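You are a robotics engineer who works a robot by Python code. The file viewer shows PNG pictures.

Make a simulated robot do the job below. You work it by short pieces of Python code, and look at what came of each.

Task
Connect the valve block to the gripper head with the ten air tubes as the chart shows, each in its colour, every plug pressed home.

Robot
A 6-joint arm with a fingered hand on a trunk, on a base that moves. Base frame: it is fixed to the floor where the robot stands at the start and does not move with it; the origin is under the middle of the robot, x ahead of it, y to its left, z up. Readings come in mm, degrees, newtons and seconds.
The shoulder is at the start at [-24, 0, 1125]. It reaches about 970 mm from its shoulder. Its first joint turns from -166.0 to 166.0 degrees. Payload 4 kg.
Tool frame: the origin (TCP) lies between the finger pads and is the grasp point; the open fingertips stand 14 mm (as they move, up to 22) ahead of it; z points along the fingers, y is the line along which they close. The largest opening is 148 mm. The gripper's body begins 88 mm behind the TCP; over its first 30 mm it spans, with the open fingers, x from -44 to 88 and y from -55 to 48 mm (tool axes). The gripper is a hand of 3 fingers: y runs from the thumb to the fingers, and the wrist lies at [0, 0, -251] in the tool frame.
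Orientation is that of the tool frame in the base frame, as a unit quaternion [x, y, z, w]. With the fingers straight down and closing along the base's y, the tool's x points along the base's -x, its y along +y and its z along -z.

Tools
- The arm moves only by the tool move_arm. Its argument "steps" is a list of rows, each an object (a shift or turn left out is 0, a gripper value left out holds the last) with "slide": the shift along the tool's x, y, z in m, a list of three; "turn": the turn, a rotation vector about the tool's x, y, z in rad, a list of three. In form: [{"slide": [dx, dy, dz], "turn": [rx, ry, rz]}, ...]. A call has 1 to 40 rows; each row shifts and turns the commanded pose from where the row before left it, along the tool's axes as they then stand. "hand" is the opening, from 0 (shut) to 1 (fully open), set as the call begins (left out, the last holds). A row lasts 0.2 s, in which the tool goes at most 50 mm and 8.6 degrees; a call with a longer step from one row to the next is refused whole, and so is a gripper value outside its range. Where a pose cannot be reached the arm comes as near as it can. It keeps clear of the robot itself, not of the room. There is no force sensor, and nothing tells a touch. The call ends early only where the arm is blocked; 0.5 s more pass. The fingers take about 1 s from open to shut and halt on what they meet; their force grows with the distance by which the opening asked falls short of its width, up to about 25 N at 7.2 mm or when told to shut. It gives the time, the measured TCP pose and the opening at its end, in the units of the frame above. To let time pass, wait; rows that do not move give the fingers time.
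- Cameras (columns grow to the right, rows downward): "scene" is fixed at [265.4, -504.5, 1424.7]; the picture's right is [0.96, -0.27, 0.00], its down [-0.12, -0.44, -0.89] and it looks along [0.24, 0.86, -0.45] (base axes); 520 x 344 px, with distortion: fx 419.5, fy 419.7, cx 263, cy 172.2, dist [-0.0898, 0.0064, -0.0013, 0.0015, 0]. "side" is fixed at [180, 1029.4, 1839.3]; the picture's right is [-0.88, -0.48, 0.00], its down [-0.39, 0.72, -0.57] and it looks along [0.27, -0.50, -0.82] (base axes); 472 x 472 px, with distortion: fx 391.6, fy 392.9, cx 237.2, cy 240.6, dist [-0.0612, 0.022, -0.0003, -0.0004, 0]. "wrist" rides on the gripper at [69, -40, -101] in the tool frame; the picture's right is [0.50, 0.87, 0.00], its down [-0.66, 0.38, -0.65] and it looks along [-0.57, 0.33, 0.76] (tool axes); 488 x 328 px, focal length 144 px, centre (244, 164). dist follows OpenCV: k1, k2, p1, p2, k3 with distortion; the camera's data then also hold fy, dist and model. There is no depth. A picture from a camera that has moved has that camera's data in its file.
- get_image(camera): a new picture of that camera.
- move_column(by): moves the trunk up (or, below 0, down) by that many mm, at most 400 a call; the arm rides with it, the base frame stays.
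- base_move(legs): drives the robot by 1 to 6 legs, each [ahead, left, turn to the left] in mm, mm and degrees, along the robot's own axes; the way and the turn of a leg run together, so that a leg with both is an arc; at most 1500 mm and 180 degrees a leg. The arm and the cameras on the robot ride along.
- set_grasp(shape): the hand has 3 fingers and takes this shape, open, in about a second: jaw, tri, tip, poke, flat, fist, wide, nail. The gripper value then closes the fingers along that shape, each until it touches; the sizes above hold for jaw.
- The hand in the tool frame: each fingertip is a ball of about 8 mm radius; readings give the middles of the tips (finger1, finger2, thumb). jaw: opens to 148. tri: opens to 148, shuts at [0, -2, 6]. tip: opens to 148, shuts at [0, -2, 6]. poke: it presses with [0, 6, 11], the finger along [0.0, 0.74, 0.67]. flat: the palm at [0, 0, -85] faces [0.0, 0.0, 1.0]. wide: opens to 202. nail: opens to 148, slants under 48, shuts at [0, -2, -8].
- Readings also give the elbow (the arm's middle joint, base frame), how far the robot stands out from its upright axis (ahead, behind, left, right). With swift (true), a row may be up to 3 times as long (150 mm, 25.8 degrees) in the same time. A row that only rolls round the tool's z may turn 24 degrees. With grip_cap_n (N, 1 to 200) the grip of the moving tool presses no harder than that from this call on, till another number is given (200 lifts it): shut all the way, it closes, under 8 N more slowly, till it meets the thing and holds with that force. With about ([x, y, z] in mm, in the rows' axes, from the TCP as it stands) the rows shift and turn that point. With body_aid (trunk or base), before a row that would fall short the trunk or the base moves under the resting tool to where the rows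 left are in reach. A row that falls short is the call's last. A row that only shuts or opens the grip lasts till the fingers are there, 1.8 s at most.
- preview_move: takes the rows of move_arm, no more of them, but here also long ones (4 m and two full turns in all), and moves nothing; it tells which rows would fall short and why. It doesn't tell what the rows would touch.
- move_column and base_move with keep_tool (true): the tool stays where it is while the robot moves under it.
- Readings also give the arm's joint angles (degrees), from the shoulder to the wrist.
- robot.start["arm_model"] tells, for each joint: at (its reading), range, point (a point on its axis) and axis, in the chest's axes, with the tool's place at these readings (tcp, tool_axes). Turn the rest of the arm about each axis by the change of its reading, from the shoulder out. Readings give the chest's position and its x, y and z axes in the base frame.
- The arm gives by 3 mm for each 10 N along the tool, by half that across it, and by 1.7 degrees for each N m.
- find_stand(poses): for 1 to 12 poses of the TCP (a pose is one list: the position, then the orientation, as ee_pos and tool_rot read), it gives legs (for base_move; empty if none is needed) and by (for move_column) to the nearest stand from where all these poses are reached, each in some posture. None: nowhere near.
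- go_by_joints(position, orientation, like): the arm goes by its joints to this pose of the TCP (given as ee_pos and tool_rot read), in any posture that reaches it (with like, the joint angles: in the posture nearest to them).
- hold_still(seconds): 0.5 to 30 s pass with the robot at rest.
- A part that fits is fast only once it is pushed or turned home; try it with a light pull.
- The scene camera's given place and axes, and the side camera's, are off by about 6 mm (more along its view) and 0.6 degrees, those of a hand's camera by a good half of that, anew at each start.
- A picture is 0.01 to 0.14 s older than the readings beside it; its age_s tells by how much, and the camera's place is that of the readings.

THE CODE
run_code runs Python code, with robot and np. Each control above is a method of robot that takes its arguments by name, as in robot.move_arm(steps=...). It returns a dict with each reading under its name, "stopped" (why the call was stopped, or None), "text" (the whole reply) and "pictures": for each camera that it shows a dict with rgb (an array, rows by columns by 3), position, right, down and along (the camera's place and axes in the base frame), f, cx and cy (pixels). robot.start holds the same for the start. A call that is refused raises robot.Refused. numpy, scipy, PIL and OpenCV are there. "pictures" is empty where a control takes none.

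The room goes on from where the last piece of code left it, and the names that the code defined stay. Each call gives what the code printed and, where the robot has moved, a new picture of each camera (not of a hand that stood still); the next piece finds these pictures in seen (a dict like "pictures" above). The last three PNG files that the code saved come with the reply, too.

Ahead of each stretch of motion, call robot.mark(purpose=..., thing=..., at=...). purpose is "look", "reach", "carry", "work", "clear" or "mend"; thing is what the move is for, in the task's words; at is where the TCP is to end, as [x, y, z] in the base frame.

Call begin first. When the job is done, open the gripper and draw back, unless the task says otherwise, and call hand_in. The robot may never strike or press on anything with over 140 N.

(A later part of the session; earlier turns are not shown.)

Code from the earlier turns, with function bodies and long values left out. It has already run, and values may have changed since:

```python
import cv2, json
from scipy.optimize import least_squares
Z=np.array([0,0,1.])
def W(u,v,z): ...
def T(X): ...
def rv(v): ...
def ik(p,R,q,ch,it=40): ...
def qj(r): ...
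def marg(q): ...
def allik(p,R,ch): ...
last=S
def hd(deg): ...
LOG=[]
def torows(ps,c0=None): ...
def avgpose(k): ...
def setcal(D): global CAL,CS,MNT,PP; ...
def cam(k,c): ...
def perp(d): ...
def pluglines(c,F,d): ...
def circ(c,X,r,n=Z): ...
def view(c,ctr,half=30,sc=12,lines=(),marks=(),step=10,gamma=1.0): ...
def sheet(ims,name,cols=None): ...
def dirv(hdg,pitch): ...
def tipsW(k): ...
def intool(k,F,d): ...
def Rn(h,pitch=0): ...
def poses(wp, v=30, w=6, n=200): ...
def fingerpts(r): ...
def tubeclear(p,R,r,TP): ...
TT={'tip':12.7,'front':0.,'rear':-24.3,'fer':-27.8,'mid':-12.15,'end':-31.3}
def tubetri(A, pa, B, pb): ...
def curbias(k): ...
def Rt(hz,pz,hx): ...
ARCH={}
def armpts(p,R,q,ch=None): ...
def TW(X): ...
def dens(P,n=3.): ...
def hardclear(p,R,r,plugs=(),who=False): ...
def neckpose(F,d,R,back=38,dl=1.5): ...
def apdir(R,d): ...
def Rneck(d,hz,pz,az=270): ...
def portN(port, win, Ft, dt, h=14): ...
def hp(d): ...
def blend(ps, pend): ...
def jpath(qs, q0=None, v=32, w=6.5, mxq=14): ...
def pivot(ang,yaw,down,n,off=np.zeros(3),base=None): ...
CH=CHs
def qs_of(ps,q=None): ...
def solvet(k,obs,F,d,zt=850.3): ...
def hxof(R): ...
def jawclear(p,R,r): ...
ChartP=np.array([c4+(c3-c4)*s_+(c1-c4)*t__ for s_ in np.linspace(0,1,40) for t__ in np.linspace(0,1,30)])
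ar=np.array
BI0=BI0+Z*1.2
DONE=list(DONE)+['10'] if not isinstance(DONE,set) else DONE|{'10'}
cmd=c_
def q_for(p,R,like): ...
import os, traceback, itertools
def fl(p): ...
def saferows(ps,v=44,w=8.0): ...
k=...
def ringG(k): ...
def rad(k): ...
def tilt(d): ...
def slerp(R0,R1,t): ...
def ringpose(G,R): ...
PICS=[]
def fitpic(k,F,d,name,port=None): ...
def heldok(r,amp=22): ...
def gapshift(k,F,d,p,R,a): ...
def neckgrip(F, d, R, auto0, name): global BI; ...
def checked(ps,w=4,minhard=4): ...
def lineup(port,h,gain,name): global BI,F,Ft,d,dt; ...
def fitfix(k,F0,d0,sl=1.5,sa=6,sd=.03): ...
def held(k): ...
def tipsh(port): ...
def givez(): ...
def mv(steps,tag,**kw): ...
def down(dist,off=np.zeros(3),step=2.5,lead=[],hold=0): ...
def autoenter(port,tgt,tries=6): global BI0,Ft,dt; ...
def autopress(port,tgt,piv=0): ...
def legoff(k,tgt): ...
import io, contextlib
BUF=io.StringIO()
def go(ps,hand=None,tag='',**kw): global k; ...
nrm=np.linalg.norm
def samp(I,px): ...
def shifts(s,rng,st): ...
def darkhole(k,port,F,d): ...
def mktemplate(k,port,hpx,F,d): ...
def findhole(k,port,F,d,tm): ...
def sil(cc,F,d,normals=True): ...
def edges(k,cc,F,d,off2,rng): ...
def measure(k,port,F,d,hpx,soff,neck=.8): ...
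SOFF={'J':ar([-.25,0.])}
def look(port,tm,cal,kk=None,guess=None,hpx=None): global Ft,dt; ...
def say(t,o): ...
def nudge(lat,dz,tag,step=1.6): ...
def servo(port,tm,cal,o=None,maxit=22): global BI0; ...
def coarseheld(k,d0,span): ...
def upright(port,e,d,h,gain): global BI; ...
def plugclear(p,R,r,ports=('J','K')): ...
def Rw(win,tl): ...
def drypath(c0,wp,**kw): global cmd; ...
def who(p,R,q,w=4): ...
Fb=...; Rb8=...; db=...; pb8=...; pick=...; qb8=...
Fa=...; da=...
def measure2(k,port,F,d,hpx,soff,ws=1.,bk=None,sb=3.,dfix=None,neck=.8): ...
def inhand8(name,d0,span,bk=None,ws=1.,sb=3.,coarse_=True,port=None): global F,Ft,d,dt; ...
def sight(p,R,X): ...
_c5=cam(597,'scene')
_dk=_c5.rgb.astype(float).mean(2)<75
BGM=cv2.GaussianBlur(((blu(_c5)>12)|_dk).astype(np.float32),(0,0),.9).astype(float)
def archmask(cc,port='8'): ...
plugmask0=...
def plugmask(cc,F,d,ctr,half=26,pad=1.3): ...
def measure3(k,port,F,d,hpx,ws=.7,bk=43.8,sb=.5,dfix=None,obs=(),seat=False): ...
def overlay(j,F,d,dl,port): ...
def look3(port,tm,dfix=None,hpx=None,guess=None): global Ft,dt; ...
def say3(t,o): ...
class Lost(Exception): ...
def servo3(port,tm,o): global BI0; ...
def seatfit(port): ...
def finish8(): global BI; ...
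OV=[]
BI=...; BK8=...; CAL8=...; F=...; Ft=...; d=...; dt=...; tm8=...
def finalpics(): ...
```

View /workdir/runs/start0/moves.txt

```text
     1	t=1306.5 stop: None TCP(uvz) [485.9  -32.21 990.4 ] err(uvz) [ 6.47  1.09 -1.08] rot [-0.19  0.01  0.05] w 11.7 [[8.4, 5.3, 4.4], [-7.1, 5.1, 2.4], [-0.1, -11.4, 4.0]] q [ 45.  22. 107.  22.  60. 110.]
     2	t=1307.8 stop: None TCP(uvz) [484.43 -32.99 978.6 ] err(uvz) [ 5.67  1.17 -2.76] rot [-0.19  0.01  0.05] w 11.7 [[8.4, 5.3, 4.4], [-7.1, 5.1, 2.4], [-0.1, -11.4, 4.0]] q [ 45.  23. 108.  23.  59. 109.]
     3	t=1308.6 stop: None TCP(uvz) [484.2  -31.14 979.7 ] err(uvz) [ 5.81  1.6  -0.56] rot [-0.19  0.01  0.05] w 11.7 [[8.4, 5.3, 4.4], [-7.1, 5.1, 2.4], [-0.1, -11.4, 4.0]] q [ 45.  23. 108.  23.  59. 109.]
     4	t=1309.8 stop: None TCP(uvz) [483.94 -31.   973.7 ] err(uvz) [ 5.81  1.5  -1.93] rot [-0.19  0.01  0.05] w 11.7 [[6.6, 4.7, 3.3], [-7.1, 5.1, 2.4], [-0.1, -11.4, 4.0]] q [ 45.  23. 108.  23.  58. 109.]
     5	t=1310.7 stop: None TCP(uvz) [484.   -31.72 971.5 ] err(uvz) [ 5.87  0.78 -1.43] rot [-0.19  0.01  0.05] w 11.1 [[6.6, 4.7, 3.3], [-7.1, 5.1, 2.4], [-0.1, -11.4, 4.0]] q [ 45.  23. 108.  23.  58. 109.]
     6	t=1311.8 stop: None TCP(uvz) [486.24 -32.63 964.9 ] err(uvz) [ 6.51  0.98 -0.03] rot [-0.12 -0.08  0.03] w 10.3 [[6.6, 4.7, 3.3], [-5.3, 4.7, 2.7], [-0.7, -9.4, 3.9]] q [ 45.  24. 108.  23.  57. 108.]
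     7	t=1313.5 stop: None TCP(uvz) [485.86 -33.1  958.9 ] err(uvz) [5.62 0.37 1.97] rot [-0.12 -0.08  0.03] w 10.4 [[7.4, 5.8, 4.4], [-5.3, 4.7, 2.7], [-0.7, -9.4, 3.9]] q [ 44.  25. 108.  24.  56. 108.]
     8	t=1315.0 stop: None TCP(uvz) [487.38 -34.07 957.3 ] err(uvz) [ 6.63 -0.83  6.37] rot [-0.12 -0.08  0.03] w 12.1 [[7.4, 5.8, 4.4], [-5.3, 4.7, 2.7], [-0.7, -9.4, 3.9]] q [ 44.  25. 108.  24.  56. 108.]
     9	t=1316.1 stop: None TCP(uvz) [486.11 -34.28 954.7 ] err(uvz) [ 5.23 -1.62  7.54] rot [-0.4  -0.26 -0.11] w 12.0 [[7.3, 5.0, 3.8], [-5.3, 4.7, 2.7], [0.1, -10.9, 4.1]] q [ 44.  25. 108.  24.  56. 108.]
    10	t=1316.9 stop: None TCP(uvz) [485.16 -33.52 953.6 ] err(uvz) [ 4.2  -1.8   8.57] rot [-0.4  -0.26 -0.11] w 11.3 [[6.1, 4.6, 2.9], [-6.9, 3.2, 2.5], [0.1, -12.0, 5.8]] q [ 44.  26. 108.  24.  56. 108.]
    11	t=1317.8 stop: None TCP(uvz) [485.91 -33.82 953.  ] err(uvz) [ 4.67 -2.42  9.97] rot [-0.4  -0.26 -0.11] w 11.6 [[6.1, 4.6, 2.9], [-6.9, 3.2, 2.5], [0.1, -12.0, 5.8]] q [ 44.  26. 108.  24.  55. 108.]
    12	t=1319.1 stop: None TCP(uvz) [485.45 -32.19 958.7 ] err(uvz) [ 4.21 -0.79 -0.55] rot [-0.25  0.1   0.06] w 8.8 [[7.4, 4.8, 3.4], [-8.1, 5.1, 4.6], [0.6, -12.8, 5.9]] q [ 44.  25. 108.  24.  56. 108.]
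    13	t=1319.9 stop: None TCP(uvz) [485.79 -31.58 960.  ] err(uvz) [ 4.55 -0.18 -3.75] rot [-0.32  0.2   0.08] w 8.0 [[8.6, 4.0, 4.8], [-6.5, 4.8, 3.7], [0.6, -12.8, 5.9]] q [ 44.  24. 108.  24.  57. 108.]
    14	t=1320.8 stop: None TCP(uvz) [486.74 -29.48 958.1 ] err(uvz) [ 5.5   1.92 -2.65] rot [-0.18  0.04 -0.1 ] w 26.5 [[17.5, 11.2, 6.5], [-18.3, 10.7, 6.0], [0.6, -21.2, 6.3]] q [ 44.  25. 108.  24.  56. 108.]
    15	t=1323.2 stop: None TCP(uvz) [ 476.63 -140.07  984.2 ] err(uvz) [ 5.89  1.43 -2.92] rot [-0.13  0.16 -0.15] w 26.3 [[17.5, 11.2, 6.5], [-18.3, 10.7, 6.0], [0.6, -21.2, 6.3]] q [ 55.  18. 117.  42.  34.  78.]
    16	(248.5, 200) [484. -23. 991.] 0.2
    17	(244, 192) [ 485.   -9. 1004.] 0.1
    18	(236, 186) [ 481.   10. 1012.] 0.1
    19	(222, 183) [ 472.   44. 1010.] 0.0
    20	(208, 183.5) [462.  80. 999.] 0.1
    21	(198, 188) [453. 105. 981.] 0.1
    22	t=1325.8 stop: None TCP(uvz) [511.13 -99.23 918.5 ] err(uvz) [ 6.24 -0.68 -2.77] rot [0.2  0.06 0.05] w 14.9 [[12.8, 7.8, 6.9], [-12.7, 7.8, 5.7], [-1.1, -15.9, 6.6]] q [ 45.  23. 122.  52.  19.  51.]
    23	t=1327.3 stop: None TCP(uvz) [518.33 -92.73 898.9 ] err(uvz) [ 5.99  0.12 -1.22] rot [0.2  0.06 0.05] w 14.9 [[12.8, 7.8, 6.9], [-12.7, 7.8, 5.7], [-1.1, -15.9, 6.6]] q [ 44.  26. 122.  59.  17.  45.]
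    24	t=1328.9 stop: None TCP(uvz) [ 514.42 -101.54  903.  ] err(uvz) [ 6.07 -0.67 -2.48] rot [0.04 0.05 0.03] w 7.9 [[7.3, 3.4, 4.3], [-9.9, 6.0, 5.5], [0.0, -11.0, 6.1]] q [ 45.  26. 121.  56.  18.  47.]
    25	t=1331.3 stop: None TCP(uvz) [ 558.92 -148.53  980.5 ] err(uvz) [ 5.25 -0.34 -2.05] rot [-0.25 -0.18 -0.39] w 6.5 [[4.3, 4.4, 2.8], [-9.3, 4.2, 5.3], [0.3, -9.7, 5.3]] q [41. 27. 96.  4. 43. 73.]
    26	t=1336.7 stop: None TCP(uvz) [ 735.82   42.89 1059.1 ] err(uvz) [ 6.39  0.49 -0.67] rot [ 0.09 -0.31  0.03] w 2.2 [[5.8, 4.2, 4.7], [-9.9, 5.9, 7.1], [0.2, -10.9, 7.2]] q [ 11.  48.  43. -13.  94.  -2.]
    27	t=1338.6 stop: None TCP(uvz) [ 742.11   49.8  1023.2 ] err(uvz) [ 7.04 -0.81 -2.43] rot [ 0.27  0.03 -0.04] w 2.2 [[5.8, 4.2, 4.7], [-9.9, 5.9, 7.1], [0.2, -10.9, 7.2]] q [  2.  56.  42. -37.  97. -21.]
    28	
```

View /workdir/runs/start0/high8.png

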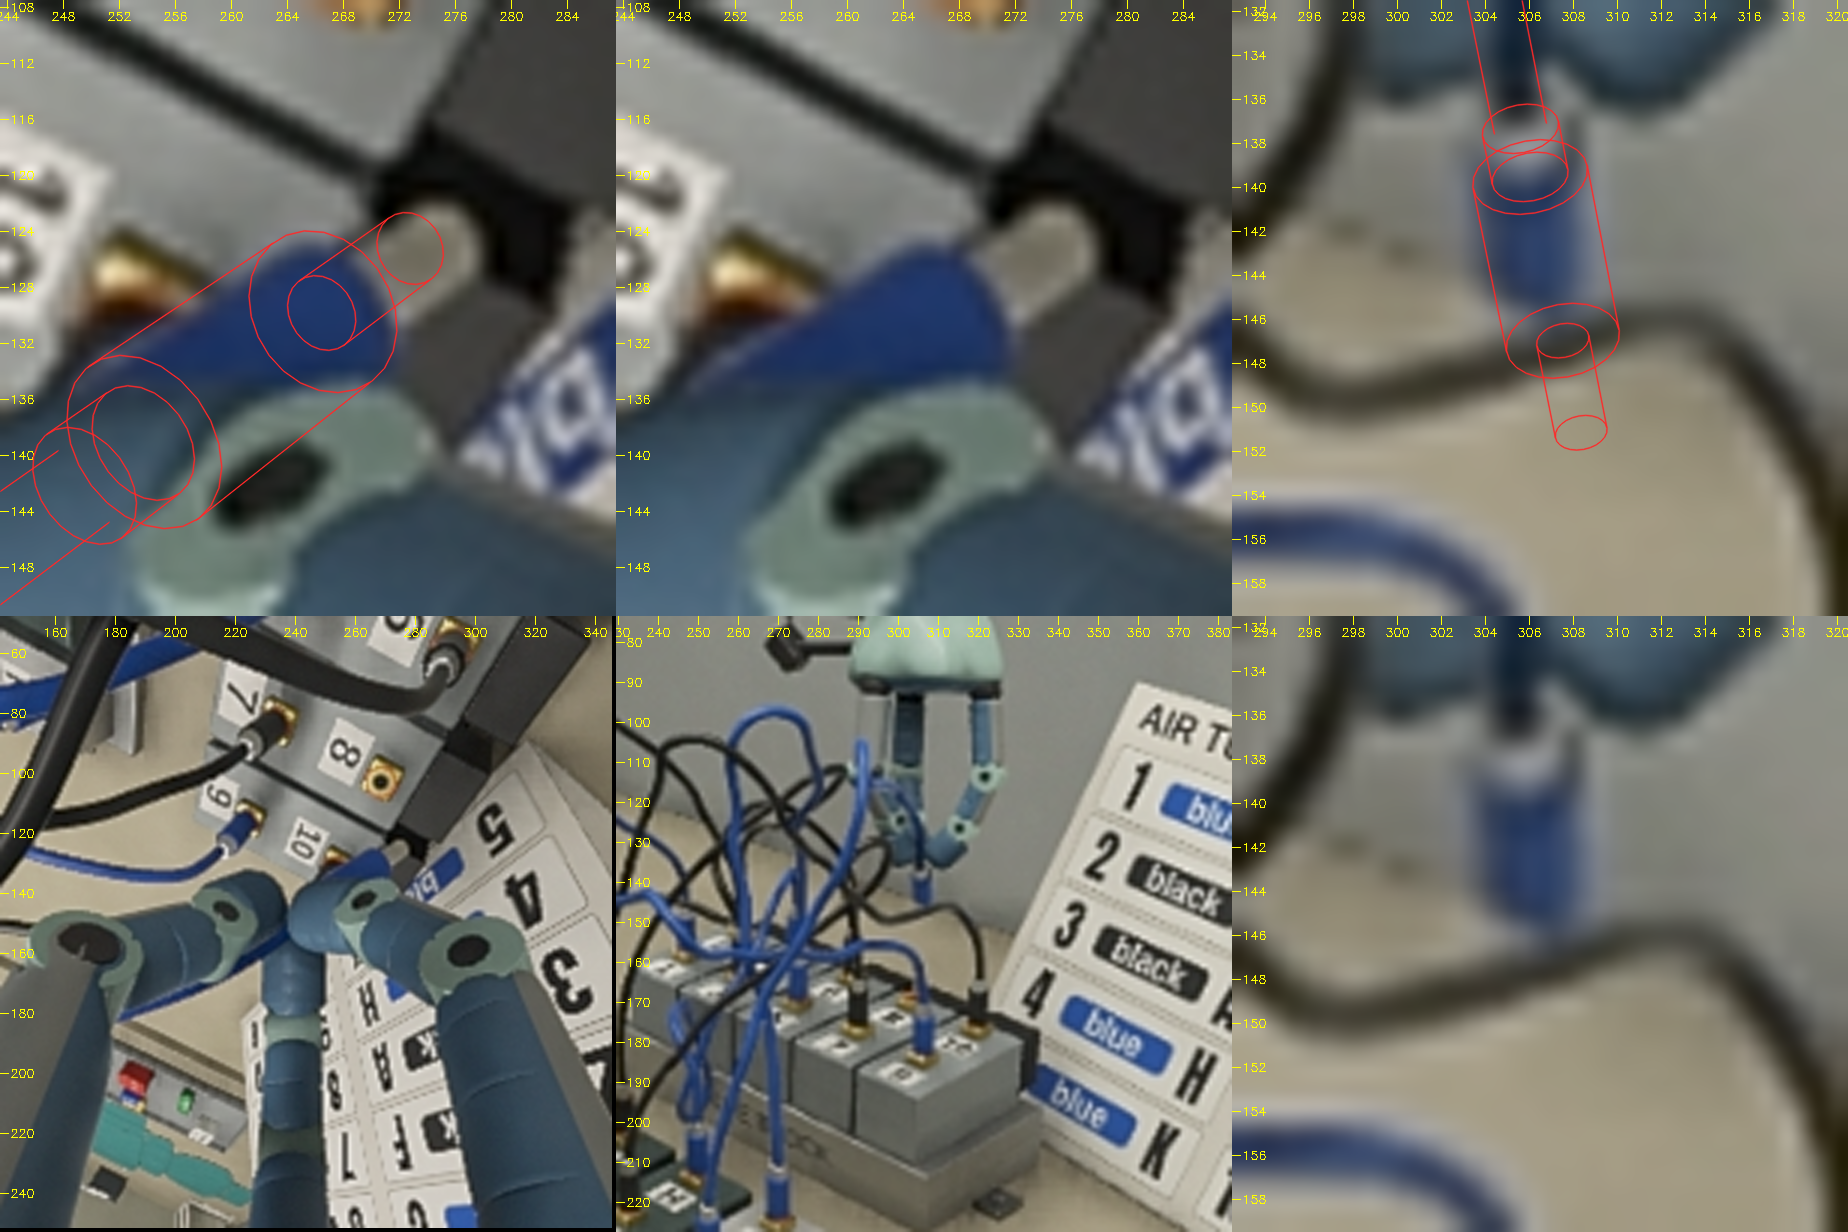

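View /workdir/runs/start0/now.json

```text
     1	{"scene": "pics/3344_scene", "wrist": "pics/3344_wrist", "side": "pics/3344_side"}
```

View /workdir/runs/start0/arch.txt

```text
     1	5K [[538, -32, 914], [538, -32, 944], [539, -30, 974], [540, -24, 1003], [542, -14, 1031], [545, -3, 1059], [551, 7, 1087], [557, 16, 1115], [563, 19, 1145], [573, 22, 1172], [596, 30, 1183], [619, 36, 1163], [632, 39, 1135], [642, 43, 1108], [652, 63, 1087], [663, 79, 1065], [679, 90, 1040], [685, 94, 1012], [686, 96, 982], [686, 96, 952]]
     2	4H [[538, 32, 914], [538, 32, 944], [540, 38, 973], [545, 55, 997], [560, 76, 1011], [582, 96, 1014], [605, 111, 1000], [622, 128, 981], [629, 141, 955], [621, 141, 930], [600, 123, 939], [601, 120, 969], [611, 115, 997], [635, 113, 1014], [662, 118, 1026], [690, 129, 1032], [717, 140, 1024], [734, 146, 1001], [738, 148, 971]]
     3	2F [[538, 96, 914], [538, 96, 944], [540, 97, 974], [545, 97, 1003], [553, 96, 1032], [567, 89, 1058], [583, 80, 1082], [602, 69, 1102], [622, 55, 1120], [648, 47, 1128], [670, 62, 1117], [677, 83, 1096], [681, 108, 1080], [689, 135, 1068], [707, 156, 1058], [724, 178, 1044], [733, 195, 1024], [738, 199, 994], [738, 200, 963]]
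     4	7E [[486, 96, 914], [486, 96, 944], [493, 95, 973], [502, 92, 1001], [511, 84, 1029], [519, 76, 1057], [527, 70, 1085], [534, 64, 1114], [541, 56, 1144], [552, 36, 1162], [577, 33, 1156], [602, 34, 1138], [621, 40, 1116], [641, 45, 1093], [660, 50, 1070], [674, 49, 1044], [683, 47, 1015], [686, 44, 985], [686, 44, 955]]
     5	9D [[538, 160, 914], [538, 160, 944], [537, 154, 973], [534, 143, 1000], [528, 125, 1025], [522, 106, 1047], [516, 84, 1066], [510, 59, 1082], [502, 32, 1092], [489, 4, 1095], [495, -13, 1080], [521, -8, 1064], [549, -6, 1054], [578, -7, 1046], [607, -6, 1039], [637, -5, 1033], [666, -5, 1023], [683, -7, 1000], [686, -8, 971]]
     6	6B [[738, 96, 949], [738, 96, 979], [737, 103, 1008], [732, 112, 1037], [720, 113, 1065], [698, 109, 1083], [670, 100, 1090], [642, 89, 1091], [614, 78, 1090], [592, 60, 1079], [600, 71, 1053], [605, 99, 1044], [599, 128, 1042], [587, 156, 1038], [573, 180, 1028], [558, 200, 1011], [545, 213, 987], [539, 222, 959], [538, 224, 929]]
     7	3A [[486, 224, 914], [486, 224, 944], [488, 223, 974], [494, 220, 1003], [504, 210, 1029], [517, 204, 1055], [531, 201, 1082], [540, 202, 1110], [547, 207, 1139], [557, 200, 1166], [569, 176, 1168], [577, 157, 1145], [596, 154, 1124], [617, 148, 1103], [638, 147, 1081], [658, 148, 1059], [673, 148, 1033], [683, 148, 1005], [686, 148, 975]]
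     8	1C [[486, 160, 914], [486, 160, 944], [489, 161, 973], [495, 164, 1003], [503, 168, 1031], [511, 174, 1060], [518, 183, 1087], [527, 194, 1116], [537, 209, 1136], [549, 235, 1139], [552, 245, 1109], [563, 230, 1083], [585, 218, 1073], [614, 210, 1065], [643, 205, 1055], [666, 201, 1038], [681, 200, 1011], [686, 200, 982], [686, 200, 952]]
     9	10G [[486, 32, 914], [486, 32, 944], [497, 29, 971], [507, 20, 998], [522, 7, 1021], [541, -5, 1040], [563, -15, 1058], [585, -26, 1075], [605, -40, 1094], [598, -54, 1118], [573, -51, 1113], [581, -41, 1088], [607, -35, 1070], [633, -28, 1057], [661, -22, 1050], [690, -15, 1044], [716, -10, 1030], [733, -9, 1006], [738, -8, 977]]
```

View /workdir/runs/start0/pics/3344_wrist.png

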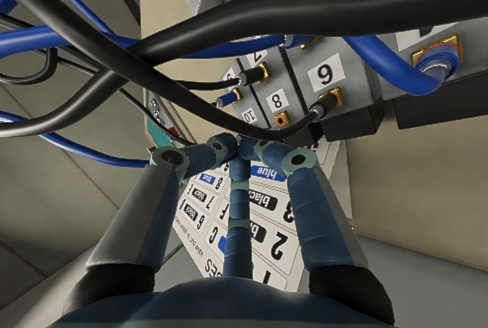

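View /workdir/runs/start0/pics/3344_scene.png

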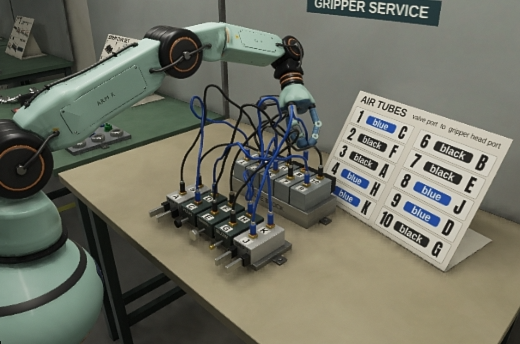

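View /workdir/runs/start0/pics/3344_side.png

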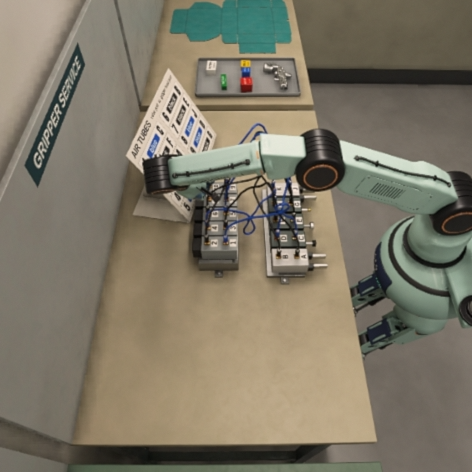

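View /workdir/runs/start0/ow0.png

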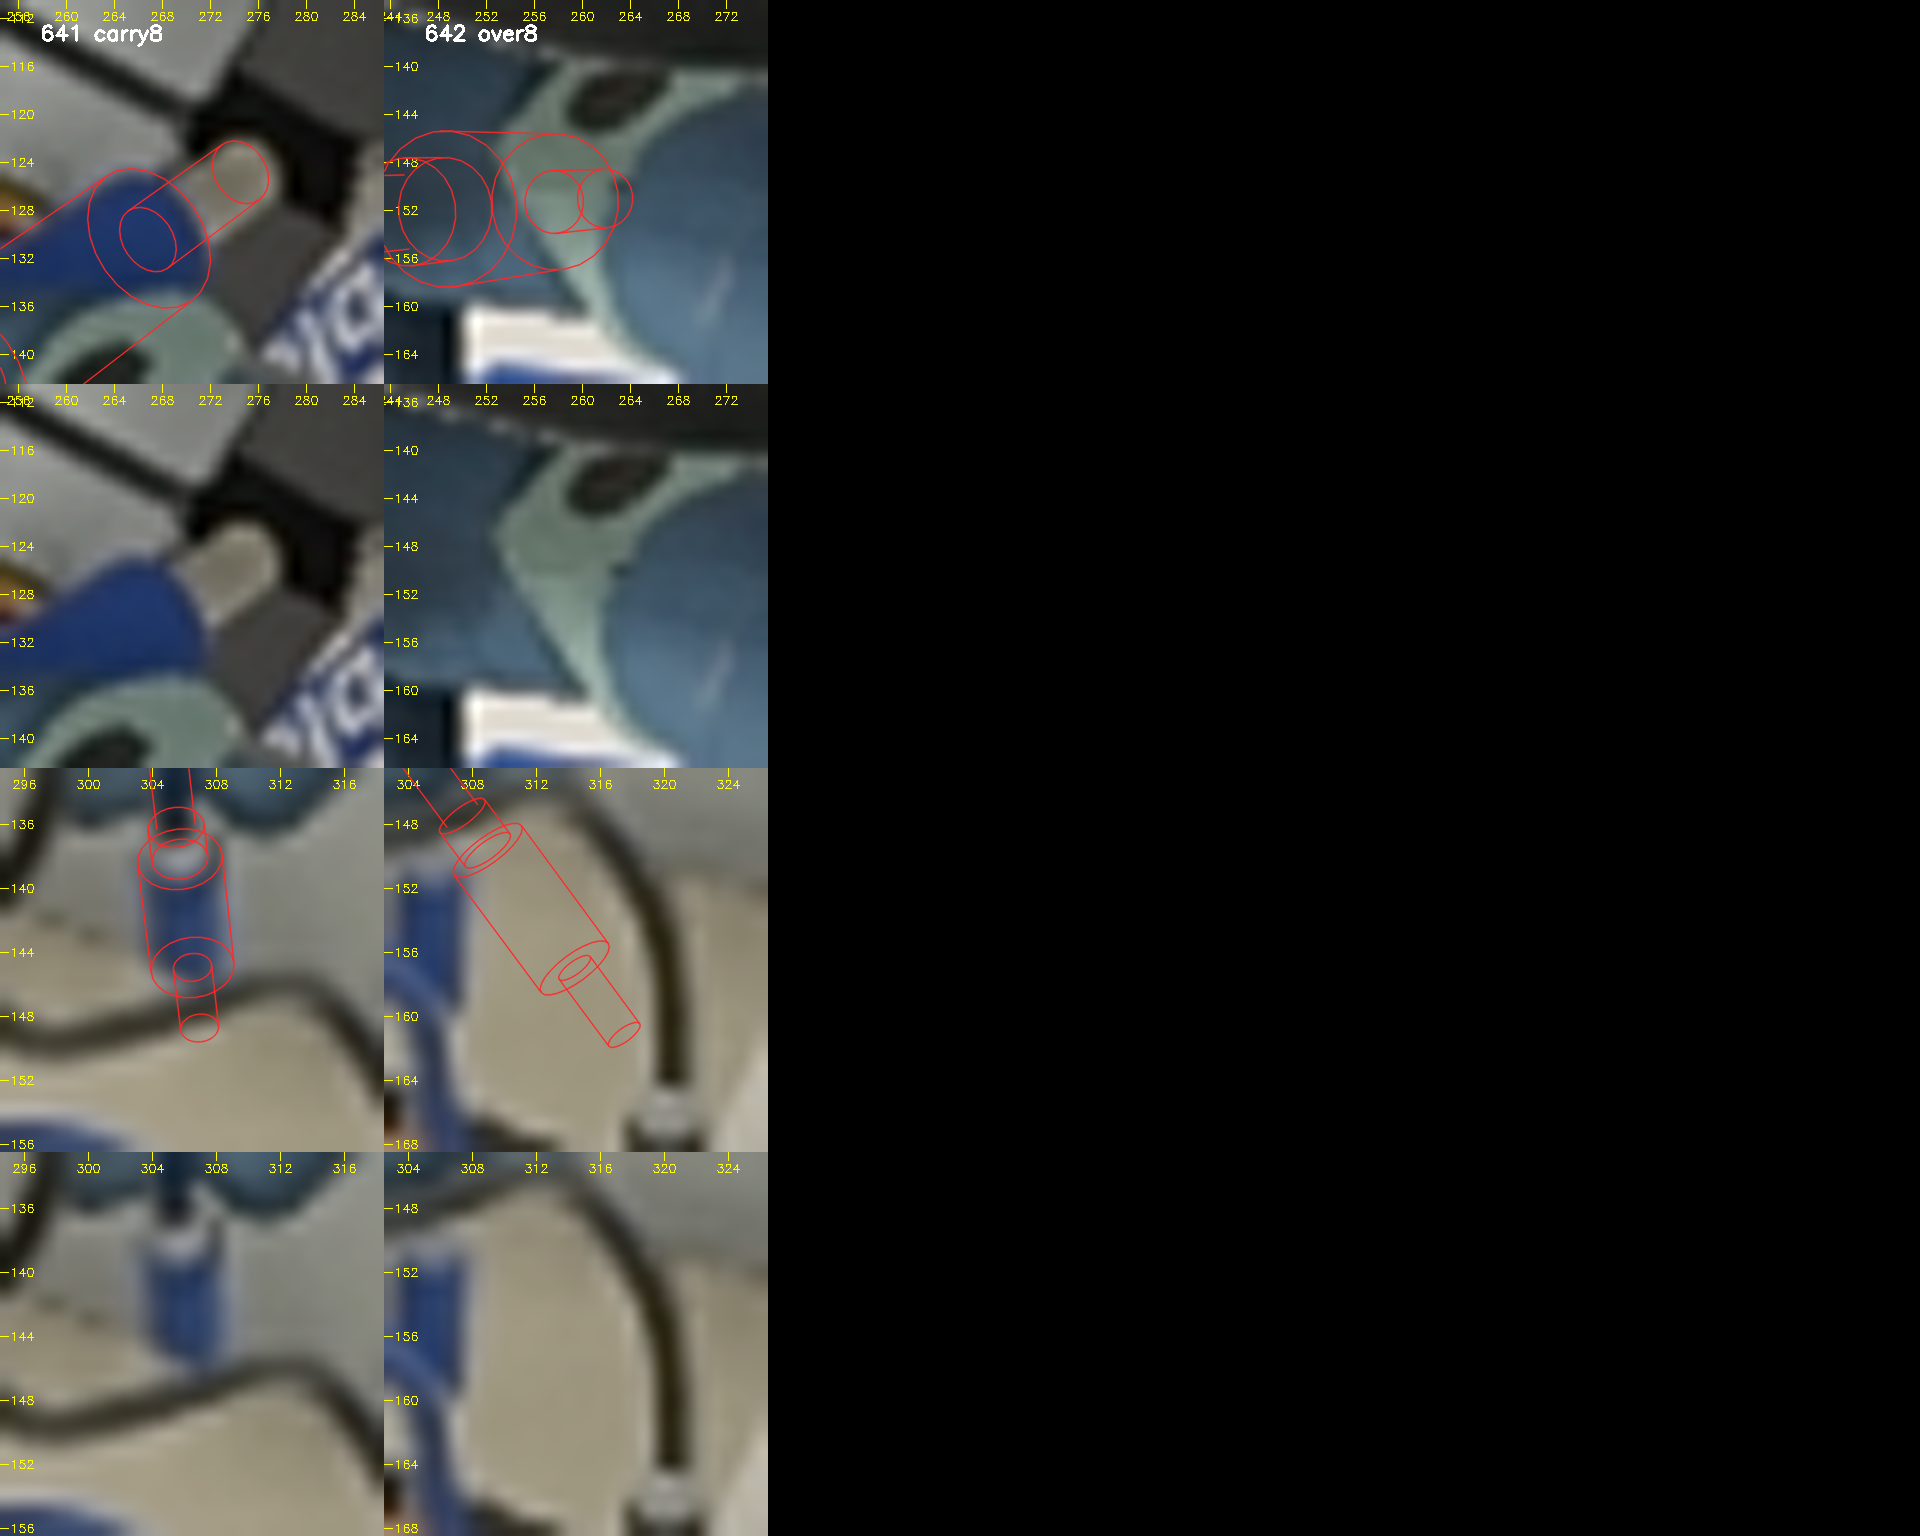

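View /workdir/runs/start0/pics/3344_wrist.json

```text
     1	{"position": [543.9, 483.3, 1088.3], "right": [0.1502, 0.7241, -0.6731], "down": [0.7543, 0.3561, 0.5515], "along": [0.639, -0.5906, -0.4927], "f": 144.3, "cx": 244.0, "cy": 164.0, "age_s": 0.035}
```

View /workdir/runs/start0/ports.png

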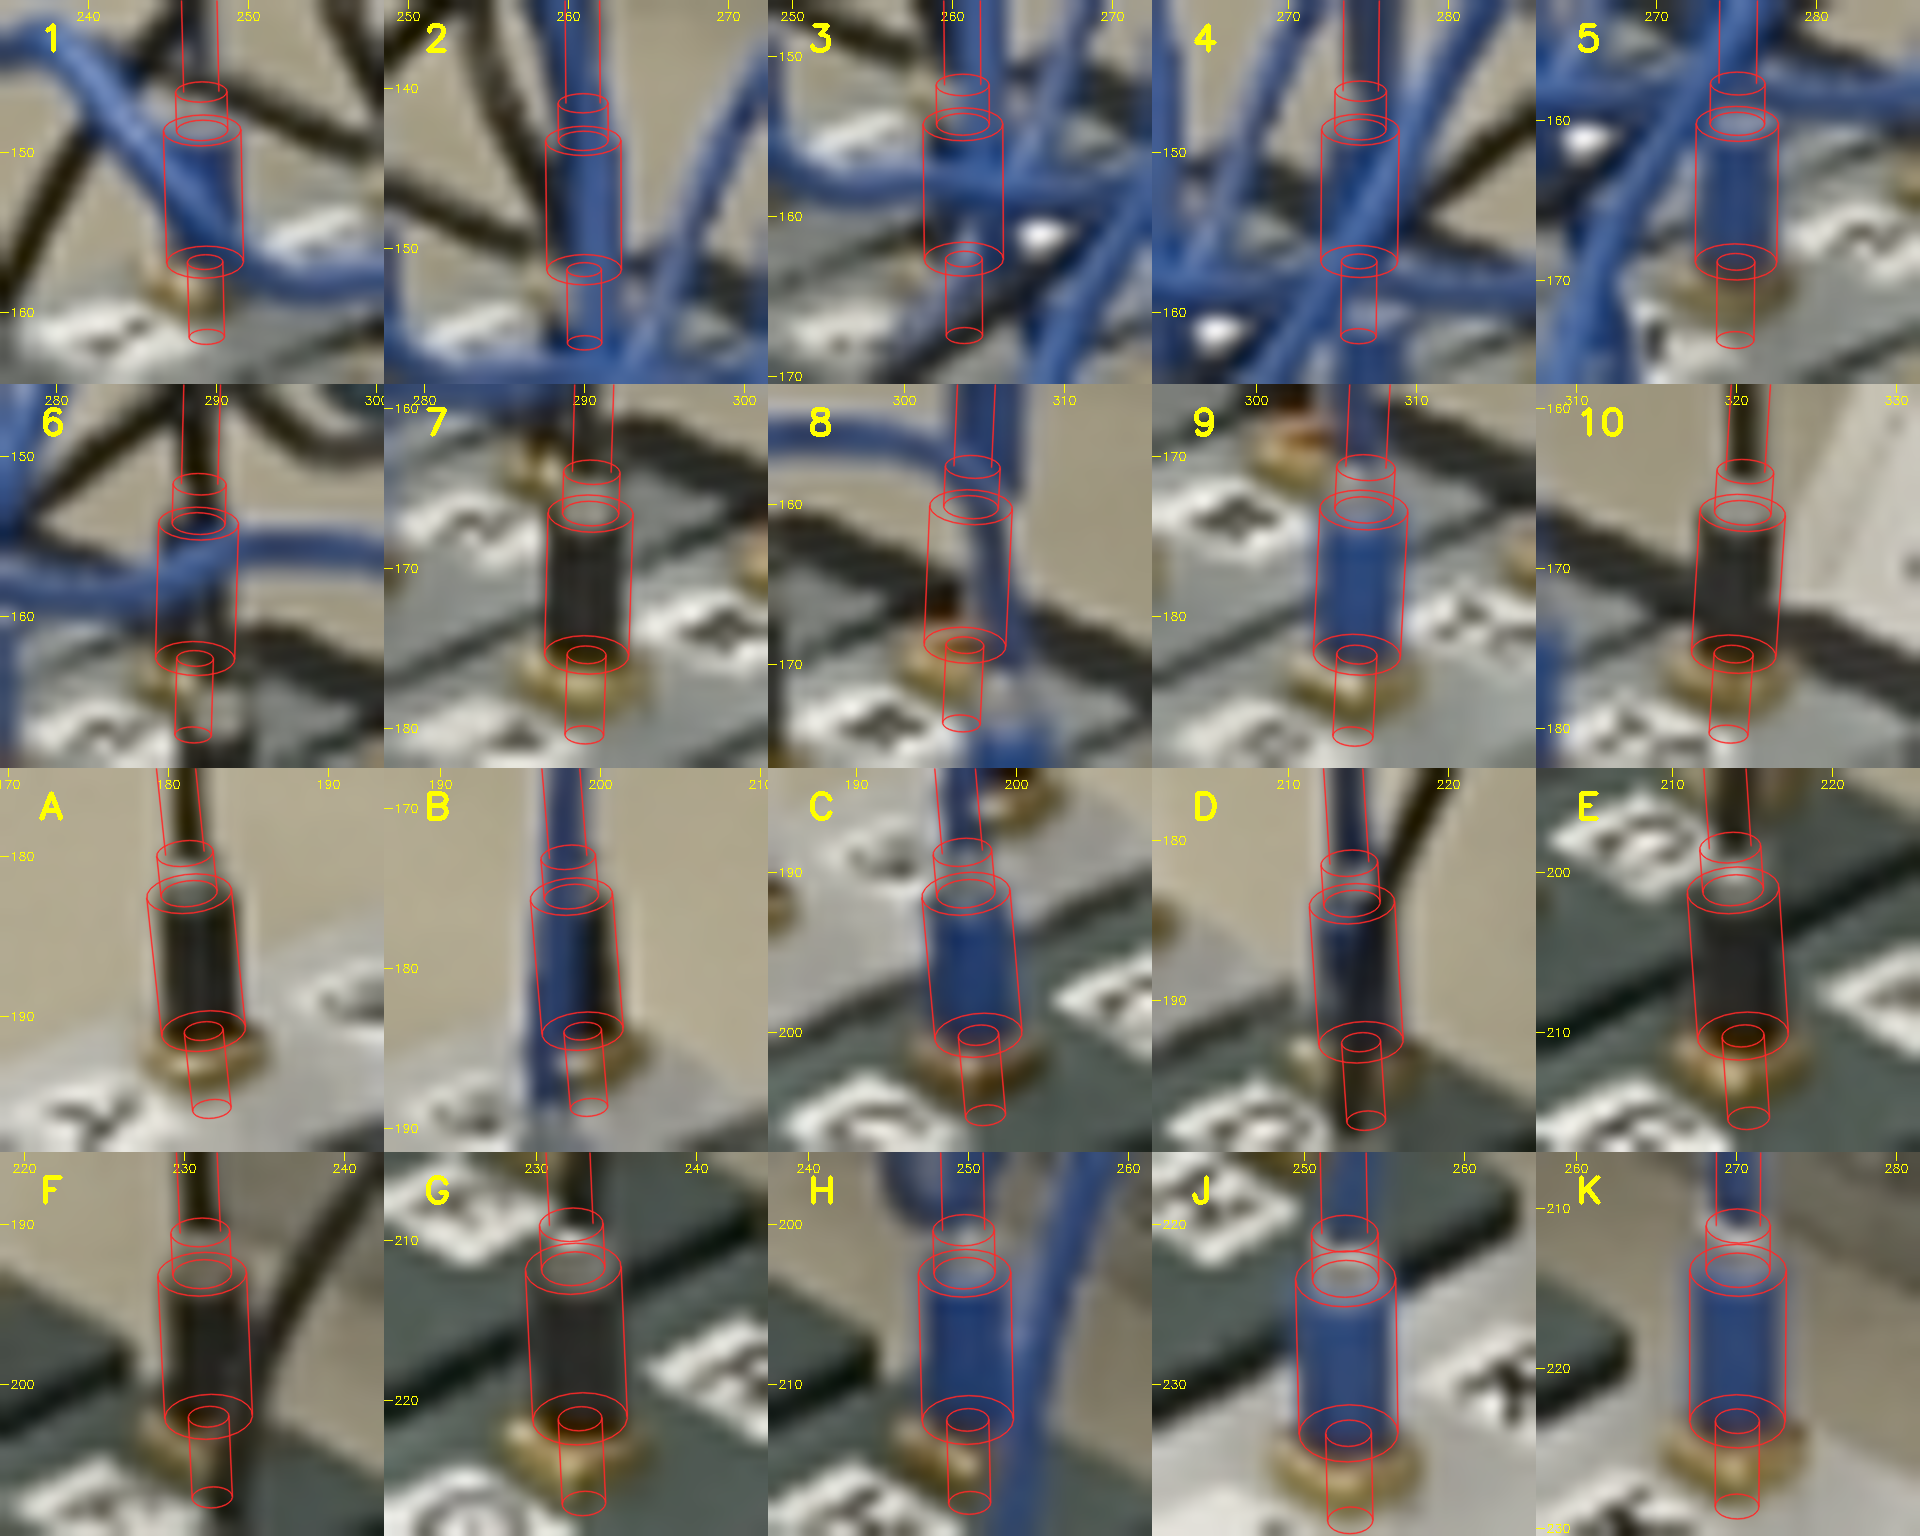

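View /workdir/runs/start0/pics/3340_wrist.json

```text
The path /workdir/runs/start0/pics/3340_wrist.json does not exist. Please provide a valid path.
```

View /workdir/runs/start0/pics/3341_wrist.json

```text
     1	{"position": [543.9, 483.3, 1088.3], "right": [0.1502, 0.7241, -0.6731], "down": [0.7543, 0.3561, 0.5515], "along": [0.639, -0.5906, -0.4927], "f": 144.3, "cx": 244.0, "cy": 164.0, "age_s": 0.035}
```

View /workdir/runs/start0/pics/3337_wrist.json

```text
The path /workdir/runs/start0/pics/3337_wrist.json does not exist. Please provide a valid path.
```

View /workdir/runs/start0/pics/3336_wrist.json

```text
The path /workdir/runs/start0/pics/3336_wrist.json does not exist. Please provide a valid path.
```

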